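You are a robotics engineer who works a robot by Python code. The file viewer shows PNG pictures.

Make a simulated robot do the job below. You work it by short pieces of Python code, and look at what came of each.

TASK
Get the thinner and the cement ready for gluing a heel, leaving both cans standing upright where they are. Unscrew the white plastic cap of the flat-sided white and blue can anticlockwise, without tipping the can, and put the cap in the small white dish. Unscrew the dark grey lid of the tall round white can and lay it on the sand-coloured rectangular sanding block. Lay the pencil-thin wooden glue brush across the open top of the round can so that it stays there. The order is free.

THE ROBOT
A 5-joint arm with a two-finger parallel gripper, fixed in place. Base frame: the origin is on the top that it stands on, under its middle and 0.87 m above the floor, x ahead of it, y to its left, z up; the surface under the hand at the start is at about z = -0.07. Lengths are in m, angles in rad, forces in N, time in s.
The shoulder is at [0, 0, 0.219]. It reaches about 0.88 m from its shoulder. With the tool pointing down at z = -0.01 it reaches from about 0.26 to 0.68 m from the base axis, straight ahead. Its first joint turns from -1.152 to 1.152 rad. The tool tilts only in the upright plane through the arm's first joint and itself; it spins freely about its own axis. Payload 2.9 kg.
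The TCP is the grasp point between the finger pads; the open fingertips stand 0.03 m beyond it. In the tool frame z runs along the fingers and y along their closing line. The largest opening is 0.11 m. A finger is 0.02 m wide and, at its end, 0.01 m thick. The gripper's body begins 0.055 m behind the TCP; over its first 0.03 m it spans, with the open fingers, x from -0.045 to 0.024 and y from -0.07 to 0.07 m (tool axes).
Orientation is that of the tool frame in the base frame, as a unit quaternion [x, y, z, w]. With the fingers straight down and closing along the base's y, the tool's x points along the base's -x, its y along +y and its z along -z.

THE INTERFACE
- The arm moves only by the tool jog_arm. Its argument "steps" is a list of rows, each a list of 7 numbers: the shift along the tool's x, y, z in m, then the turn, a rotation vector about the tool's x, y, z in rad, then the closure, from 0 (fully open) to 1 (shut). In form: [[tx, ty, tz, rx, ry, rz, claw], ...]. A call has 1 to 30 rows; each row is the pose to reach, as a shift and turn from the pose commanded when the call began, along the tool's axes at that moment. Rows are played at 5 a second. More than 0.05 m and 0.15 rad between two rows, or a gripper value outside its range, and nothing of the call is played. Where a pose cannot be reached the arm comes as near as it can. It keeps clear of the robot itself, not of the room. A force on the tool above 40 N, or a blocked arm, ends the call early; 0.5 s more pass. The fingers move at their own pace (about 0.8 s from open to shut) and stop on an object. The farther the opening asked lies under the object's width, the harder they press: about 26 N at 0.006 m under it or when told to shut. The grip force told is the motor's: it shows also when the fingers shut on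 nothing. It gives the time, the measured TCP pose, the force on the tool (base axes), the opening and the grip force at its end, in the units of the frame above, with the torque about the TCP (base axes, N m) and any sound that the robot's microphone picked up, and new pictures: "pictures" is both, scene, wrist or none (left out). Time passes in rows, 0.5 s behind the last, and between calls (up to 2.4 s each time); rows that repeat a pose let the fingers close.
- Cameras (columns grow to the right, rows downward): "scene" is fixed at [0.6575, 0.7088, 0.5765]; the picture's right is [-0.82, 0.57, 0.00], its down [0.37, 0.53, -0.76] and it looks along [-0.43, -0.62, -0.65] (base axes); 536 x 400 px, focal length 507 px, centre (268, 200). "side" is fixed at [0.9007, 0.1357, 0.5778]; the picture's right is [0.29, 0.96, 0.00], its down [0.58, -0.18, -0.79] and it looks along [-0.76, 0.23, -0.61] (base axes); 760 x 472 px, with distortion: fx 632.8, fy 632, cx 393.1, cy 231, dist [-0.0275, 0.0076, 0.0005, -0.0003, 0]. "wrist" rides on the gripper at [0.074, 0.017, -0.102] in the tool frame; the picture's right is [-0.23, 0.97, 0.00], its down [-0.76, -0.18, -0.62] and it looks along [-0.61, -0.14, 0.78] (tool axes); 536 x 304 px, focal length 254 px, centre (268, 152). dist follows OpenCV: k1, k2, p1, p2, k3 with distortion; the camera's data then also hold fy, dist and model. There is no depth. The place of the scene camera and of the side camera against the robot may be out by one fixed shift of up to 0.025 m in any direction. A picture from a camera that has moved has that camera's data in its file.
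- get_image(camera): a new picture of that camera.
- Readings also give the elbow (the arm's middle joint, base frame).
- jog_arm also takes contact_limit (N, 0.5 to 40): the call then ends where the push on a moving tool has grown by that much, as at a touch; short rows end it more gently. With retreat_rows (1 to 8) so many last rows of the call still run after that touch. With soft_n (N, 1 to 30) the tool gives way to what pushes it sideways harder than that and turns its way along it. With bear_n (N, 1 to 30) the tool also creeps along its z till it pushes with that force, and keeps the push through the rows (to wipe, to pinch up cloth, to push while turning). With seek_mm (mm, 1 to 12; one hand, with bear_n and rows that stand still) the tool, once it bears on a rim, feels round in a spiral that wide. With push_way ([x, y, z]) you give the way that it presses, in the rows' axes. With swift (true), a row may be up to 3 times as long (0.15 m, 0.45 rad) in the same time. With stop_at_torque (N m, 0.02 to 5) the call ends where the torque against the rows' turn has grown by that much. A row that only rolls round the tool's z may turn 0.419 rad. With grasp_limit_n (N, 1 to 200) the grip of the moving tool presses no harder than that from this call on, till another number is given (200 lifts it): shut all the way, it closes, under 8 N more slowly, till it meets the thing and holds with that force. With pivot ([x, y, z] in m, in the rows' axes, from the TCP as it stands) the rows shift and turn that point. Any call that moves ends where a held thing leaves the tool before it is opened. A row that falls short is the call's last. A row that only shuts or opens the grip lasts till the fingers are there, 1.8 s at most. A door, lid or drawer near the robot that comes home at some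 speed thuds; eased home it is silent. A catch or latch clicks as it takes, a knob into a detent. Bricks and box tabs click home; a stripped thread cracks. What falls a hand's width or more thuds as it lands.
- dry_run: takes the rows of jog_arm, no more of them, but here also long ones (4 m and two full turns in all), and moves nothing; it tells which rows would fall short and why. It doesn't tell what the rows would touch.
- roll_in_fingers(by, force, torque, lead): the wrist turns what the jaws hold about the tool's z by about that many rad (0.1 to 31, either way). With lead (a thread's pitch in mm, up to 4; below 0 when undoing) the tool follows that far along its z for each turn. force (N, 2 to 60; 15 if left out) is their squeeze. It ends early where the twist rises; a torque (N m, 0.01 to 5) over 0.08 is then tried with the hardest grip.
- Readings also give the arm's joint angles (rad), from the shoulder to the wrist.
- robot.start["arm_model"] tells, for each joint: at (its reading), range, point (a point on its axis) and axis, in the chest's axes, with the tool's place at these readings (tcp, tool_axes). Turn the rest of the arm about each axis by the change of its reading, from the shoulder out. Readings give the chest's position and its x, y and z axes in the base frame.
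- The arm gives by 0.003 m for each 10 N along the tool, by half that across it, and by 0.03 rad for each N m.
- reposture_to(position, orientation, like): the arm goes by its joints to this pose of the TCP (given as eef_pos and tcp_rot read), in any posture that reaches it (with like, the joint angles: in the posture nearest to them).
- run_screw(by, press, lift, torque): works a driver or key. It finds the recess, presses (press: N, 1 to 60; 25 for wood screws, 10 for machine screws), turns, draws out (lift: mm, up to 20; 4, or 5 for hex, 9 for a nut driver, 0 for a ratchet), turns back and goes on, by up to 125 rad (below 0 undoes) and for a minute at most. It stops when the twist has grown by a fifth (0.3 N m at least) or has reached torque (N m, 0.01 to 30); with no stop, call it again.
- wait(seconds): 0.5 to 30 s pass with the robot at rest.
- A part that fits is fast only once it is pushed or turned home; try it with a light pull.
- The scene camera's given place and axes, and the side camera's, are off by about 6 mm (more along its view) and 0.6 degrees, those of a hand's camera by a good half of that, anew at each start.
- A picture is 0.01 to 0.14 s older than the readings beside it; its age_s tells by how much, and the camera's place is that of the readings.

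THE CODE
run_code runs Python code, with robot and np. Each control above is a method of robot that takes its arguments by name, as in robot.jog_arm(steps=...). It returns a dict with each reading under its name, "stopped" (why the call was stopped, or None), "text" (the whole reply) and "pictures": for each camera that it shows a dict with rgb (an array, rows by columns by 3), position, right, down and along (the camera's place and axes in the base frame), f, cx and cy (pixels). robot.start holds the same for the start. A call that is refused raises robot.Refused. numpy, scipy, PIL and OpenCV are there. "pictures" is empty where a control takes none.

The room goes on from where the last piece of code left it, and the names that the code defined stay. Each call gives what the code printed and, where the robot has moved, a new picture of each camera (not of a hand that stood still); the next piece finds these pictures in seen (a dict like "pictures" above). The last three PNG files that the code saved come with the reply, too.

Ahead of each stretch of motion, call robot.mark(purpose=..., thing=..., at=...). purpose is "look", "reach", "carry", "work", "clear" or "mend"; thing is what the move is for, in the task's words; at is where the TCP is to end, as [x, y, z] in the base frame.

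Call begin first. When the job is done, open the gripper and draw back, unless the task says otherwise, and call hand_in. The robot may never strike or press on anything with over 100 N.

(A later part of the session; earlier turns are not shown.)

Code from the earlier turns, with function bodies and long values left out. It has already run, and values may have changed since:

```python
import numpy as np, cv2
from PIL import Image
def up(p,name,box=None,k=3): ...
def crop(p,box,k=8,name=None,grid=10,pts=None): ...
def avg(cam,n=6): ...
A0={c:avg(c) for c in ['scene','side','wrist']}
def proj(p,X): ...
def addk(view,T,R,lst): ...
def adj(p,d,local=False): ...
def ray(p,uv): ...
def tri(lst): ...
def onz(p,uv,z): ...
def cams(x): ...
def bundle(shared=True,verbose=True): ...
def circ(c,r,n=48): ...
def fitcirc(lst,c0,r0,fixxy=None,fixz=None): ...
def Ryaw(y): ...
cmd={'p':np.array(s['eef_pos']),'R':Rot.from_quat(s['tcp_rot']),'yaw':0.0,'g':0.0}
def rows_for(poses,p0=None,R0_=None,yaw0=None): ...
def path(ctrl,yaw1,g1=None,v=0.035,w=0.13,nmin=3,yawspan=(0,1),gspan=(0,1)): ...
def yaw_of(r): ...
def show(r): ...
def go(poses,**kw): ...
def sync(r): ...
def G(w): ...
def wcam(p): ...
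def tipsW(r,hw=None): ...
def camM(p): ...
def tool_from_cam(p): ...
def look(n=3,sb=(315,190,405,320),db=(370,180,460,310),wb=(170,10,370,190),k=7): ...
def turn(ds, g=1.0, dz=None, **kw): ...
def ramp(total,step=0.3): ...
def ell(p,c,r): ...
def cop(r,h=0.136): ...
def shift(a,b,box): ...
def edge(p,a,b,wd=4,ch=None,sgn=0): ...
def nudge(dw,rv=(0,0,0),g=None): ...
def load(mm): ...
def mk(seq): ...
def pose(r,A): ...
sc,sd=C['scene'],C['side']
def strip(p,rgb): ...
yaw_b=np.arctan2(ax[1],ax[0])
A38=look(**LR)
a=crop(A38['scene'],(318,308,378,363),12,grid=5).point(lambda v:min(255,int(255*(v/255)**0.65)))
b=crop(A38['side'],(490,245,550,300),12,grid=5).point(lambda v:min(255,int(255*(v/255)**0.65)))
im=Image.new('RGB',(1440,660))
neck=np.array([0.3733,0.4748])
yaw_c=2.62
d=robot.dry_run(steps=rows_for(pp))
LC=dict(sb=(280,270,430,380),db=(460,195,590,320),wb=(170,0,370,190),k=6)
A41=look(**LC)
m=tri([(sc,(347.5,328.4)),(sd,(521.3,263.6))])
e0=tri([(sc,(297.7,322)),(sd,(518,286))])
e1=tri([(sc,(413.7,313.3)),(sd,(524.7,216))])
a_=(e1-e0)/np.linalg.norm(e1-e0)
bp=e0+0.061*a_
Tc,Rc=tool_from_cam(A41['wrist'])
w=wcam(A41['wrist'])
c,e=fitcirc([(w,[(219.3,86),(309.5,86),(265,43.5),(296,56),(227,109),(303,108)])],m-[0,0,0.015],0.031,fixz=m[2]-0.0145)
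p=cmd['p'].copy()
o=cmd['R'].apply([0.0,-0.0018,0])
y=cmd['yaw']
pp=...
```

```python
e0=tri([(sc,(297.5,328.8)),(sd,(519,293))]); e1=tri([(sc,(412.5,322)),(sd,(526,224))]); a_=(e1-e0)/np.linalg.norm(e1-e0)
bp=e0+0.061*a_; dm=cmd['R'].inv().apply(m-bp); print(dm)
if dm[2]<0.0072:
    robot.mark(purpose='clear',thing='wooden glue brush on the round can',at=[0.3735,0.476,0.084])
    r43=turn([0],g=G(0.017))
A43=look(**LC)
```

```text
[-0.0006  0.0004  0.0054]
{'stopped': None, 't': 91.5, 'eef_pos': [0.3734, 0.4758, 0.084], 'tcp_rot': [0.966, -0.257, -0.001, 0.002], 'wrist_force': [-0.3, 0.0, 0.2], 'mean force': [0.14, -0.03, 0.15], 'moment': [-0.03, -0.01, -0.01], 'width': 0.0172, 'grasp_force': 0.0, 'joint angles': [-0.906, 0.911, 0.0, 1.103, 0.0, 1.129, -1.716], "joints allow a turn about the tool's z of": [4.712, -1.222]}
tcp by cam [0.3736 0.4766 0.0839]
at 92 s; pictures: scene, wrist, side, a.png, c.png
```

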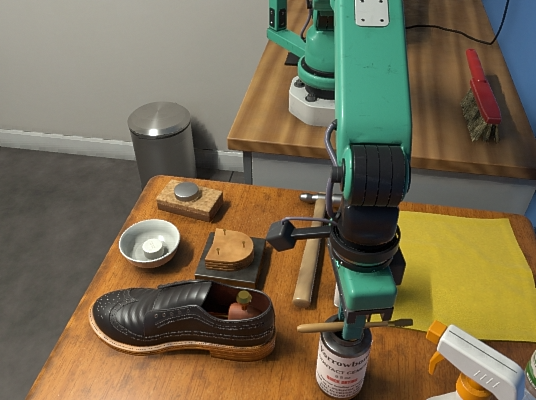

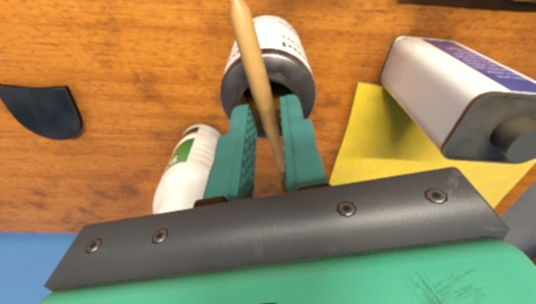

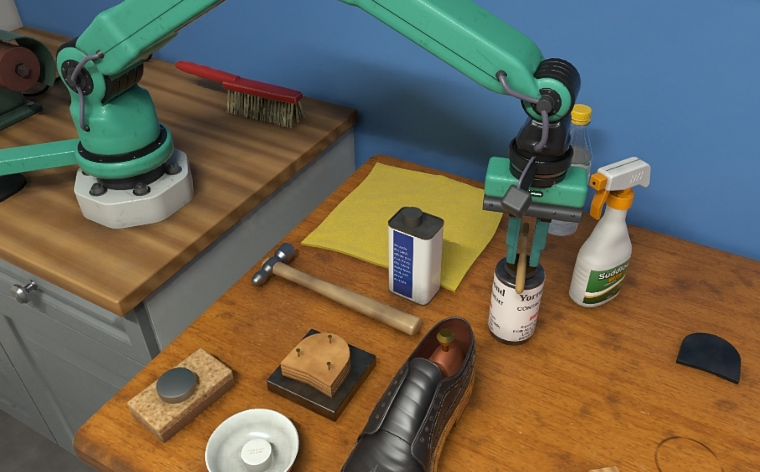

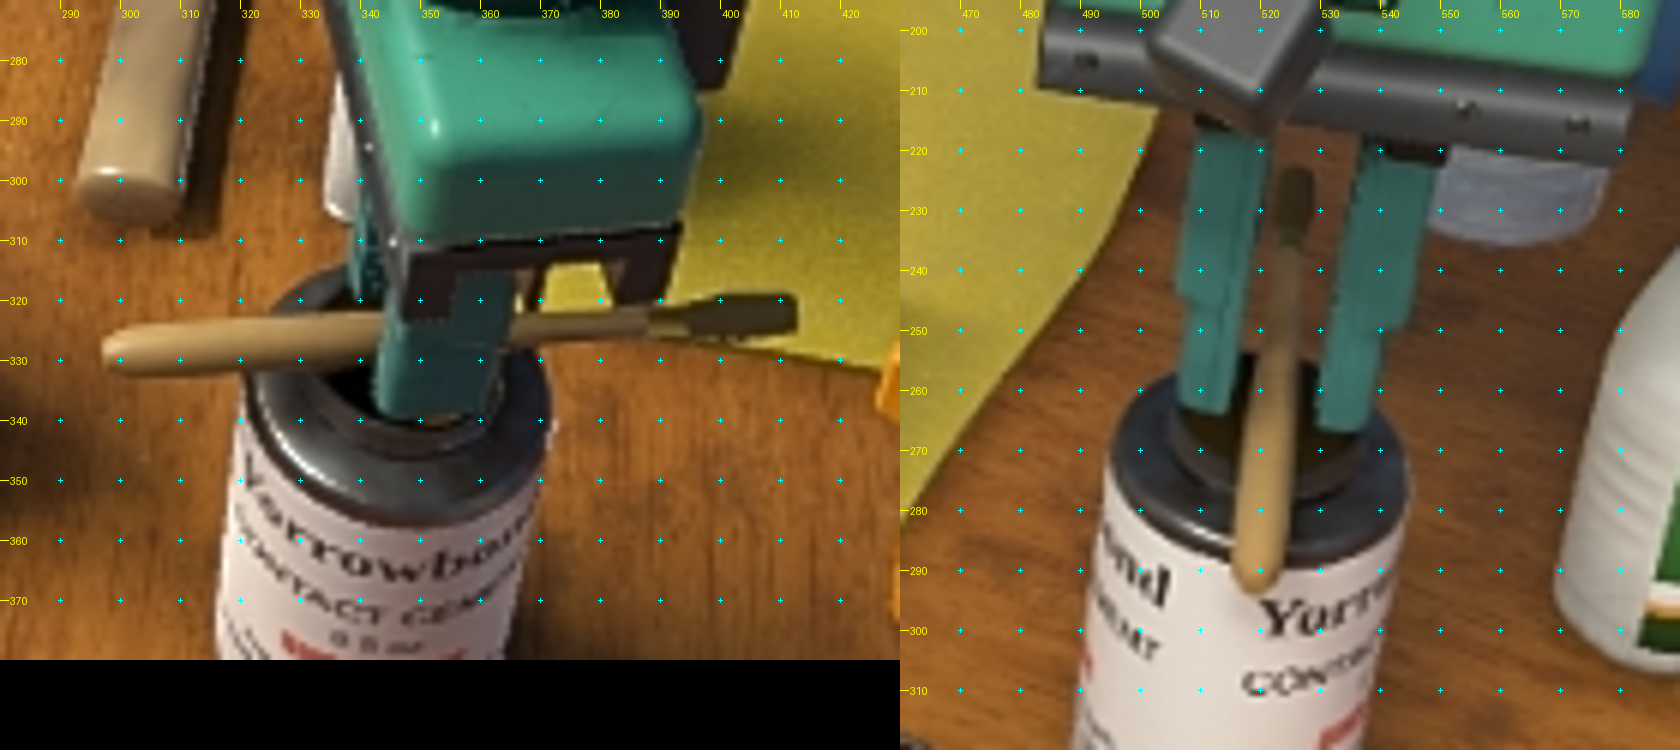

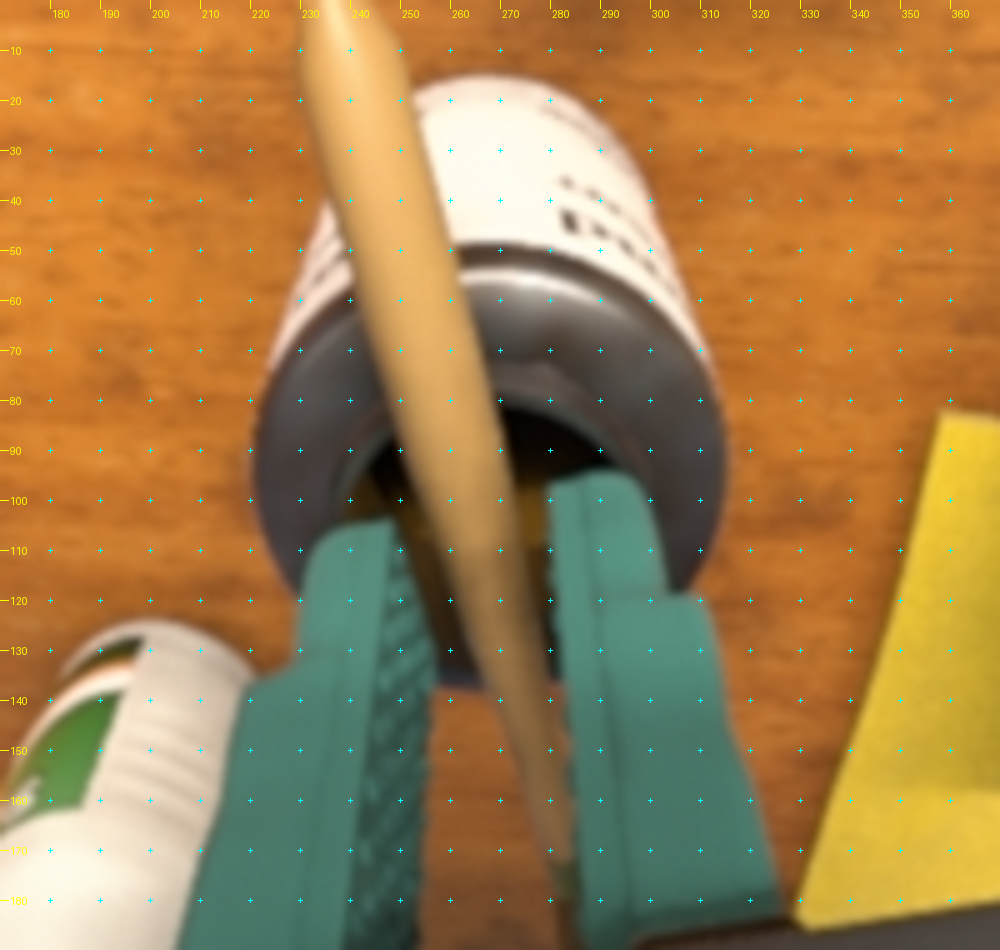

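```python
p=cmd['p'].copy(); y=cmd['yaw']; end=np.array([0.35,0.40,0.22])
robot.mark(purpose='clear',thing='wooden glue brush on the round can',at=[*map(float,end)])
pp=[(p+[0,0,0.003],y,G(0.024)),(p+[0,0,0.012],y,G(0.032)),(p+[0,0,0.03],y,G(0.04)),(p+[-0.001,-0.003,0.056],y,G(0.05)),(p+[-0.005,-0.015,0.085],y,G(0.065)),(p+[-0.012,-0.038,0.11],y,G(0.085)),(p+[-0.019,-0.062,0.128],y,G(0.1)),(end,y,0.0)]
r44=go(pp)
A44=look(**LC)
print('brush',shift(A43['scene'],A44['scene'],(294,320,318,338)))
im=Image.new('RGB',(760*2,472)); im.paste(Image.fromarray(A0['side']['rgb']),(0,0)); im.paste(Image.fromarray(A44['side']['rgb']),(760,0)); im.save('b.png')
```

```text
{'stopped': None, 't': 93.7, 'eef_pos': [0.3498, 0.4013, 0.2199], 'tcp_rot': [0.967, -0.256, 0.0, 0.0], 'wrist_force': [0.4, -0.7, 0.2], 'moment': [0.01, -0.01, 0.0], 'width': 0.11, 'grasp_force': 0.0, 'joint angles': [-0.855, 0.539, 0.0, 1.337, 0.0, 1.267, -1.768], "joints allow a turn about the tool's z of": [4.712, -1.222]}
tcp by cam [0.3491 0.4004 0.2207]
brush (0.999, array([ 0.  , -0.02]))
at 94 s; pictures: scene, wrist, side, a.png, c.png, b.png
```

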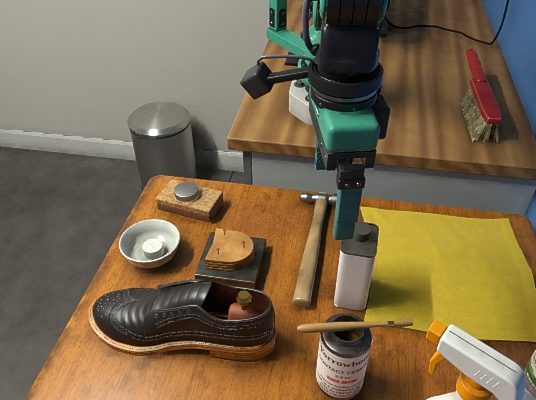

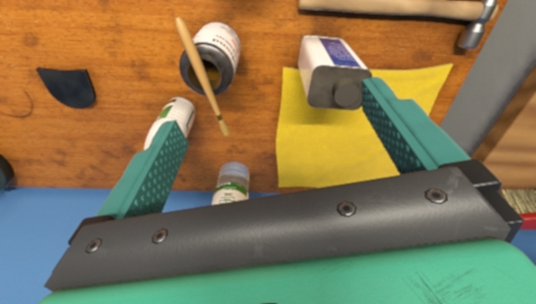

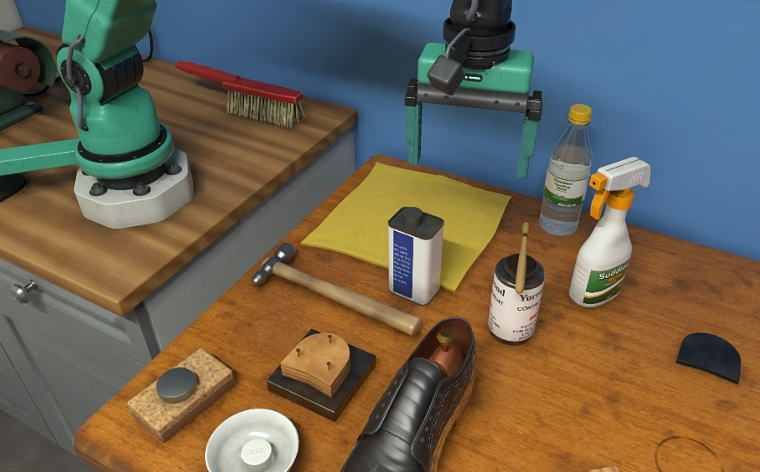

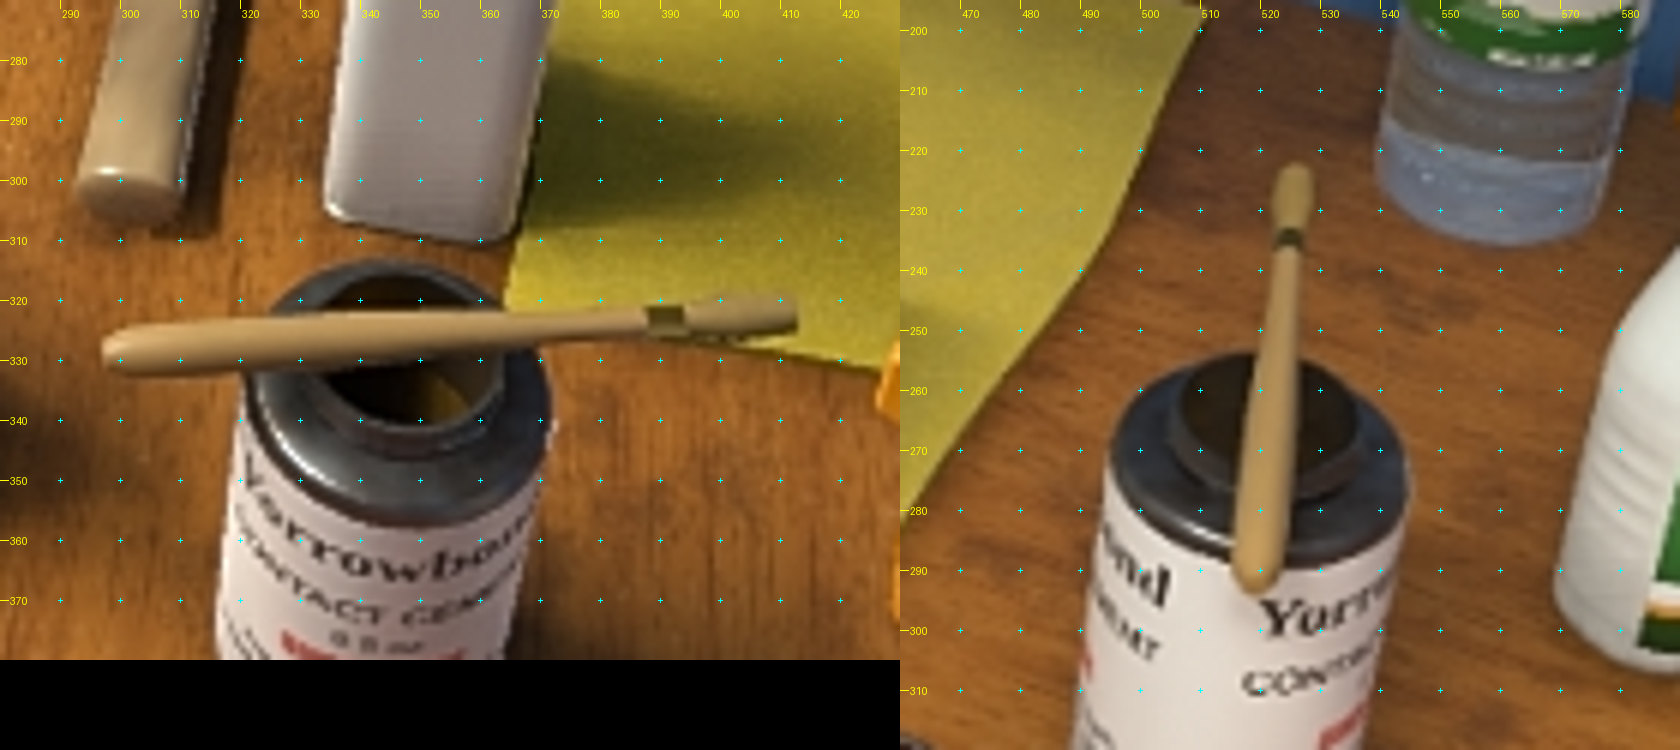

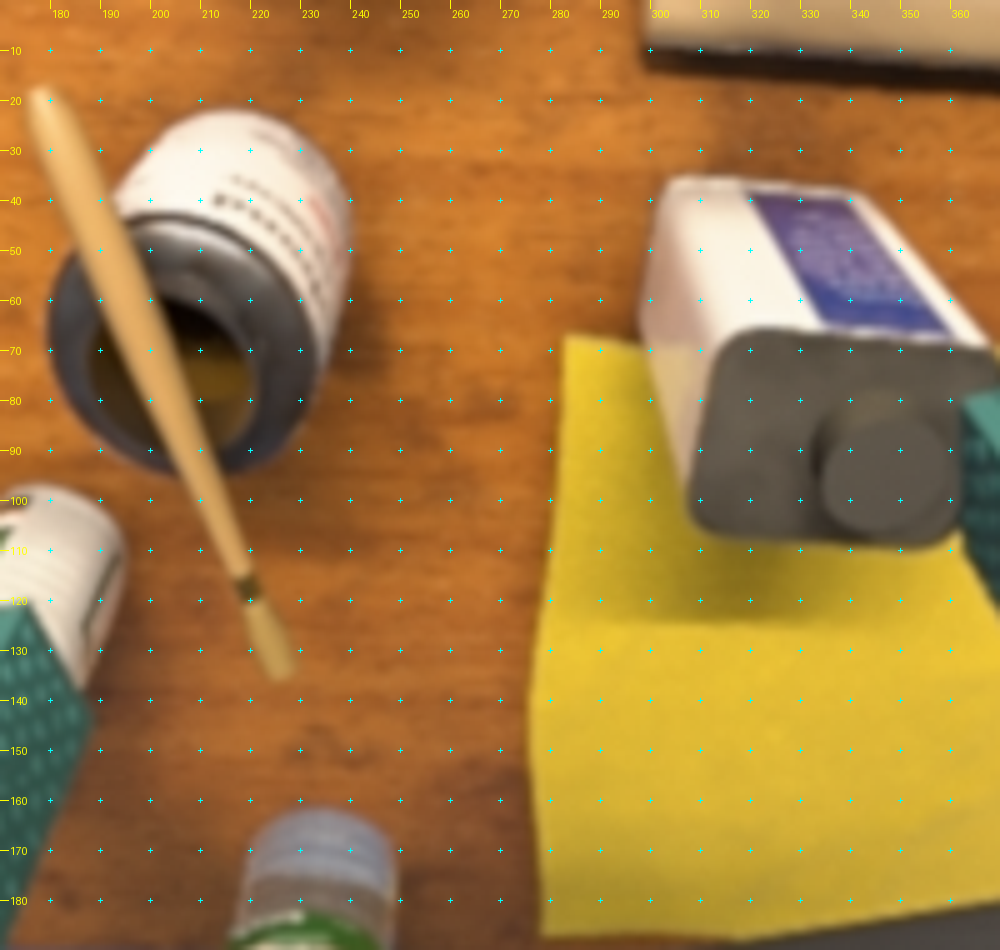

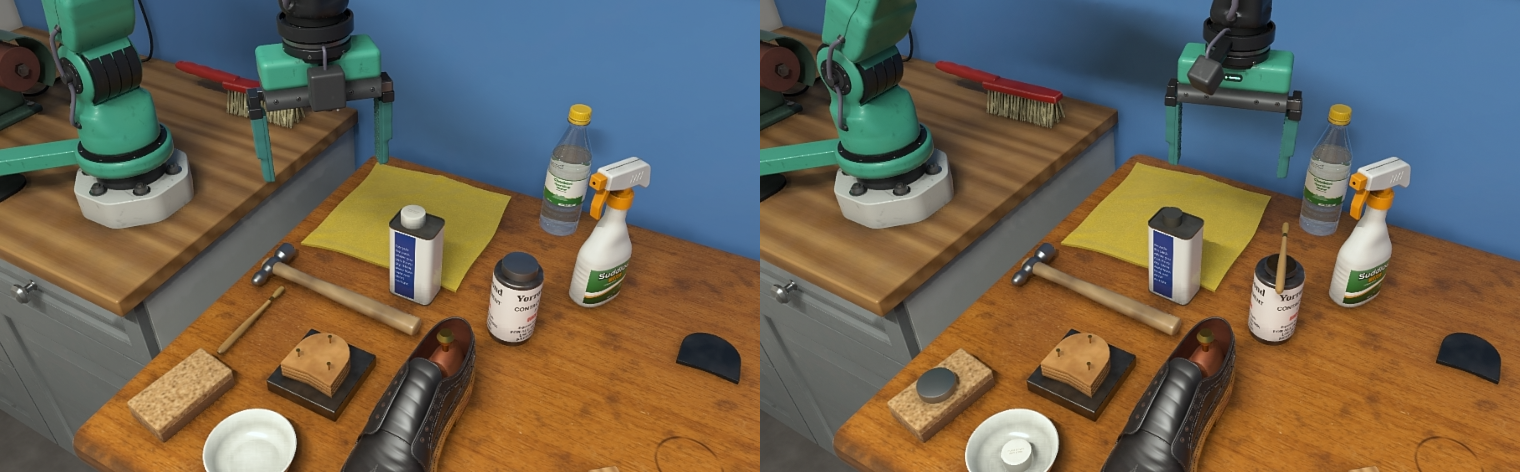

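Request:
hand_in()

```text
Handed in.
```

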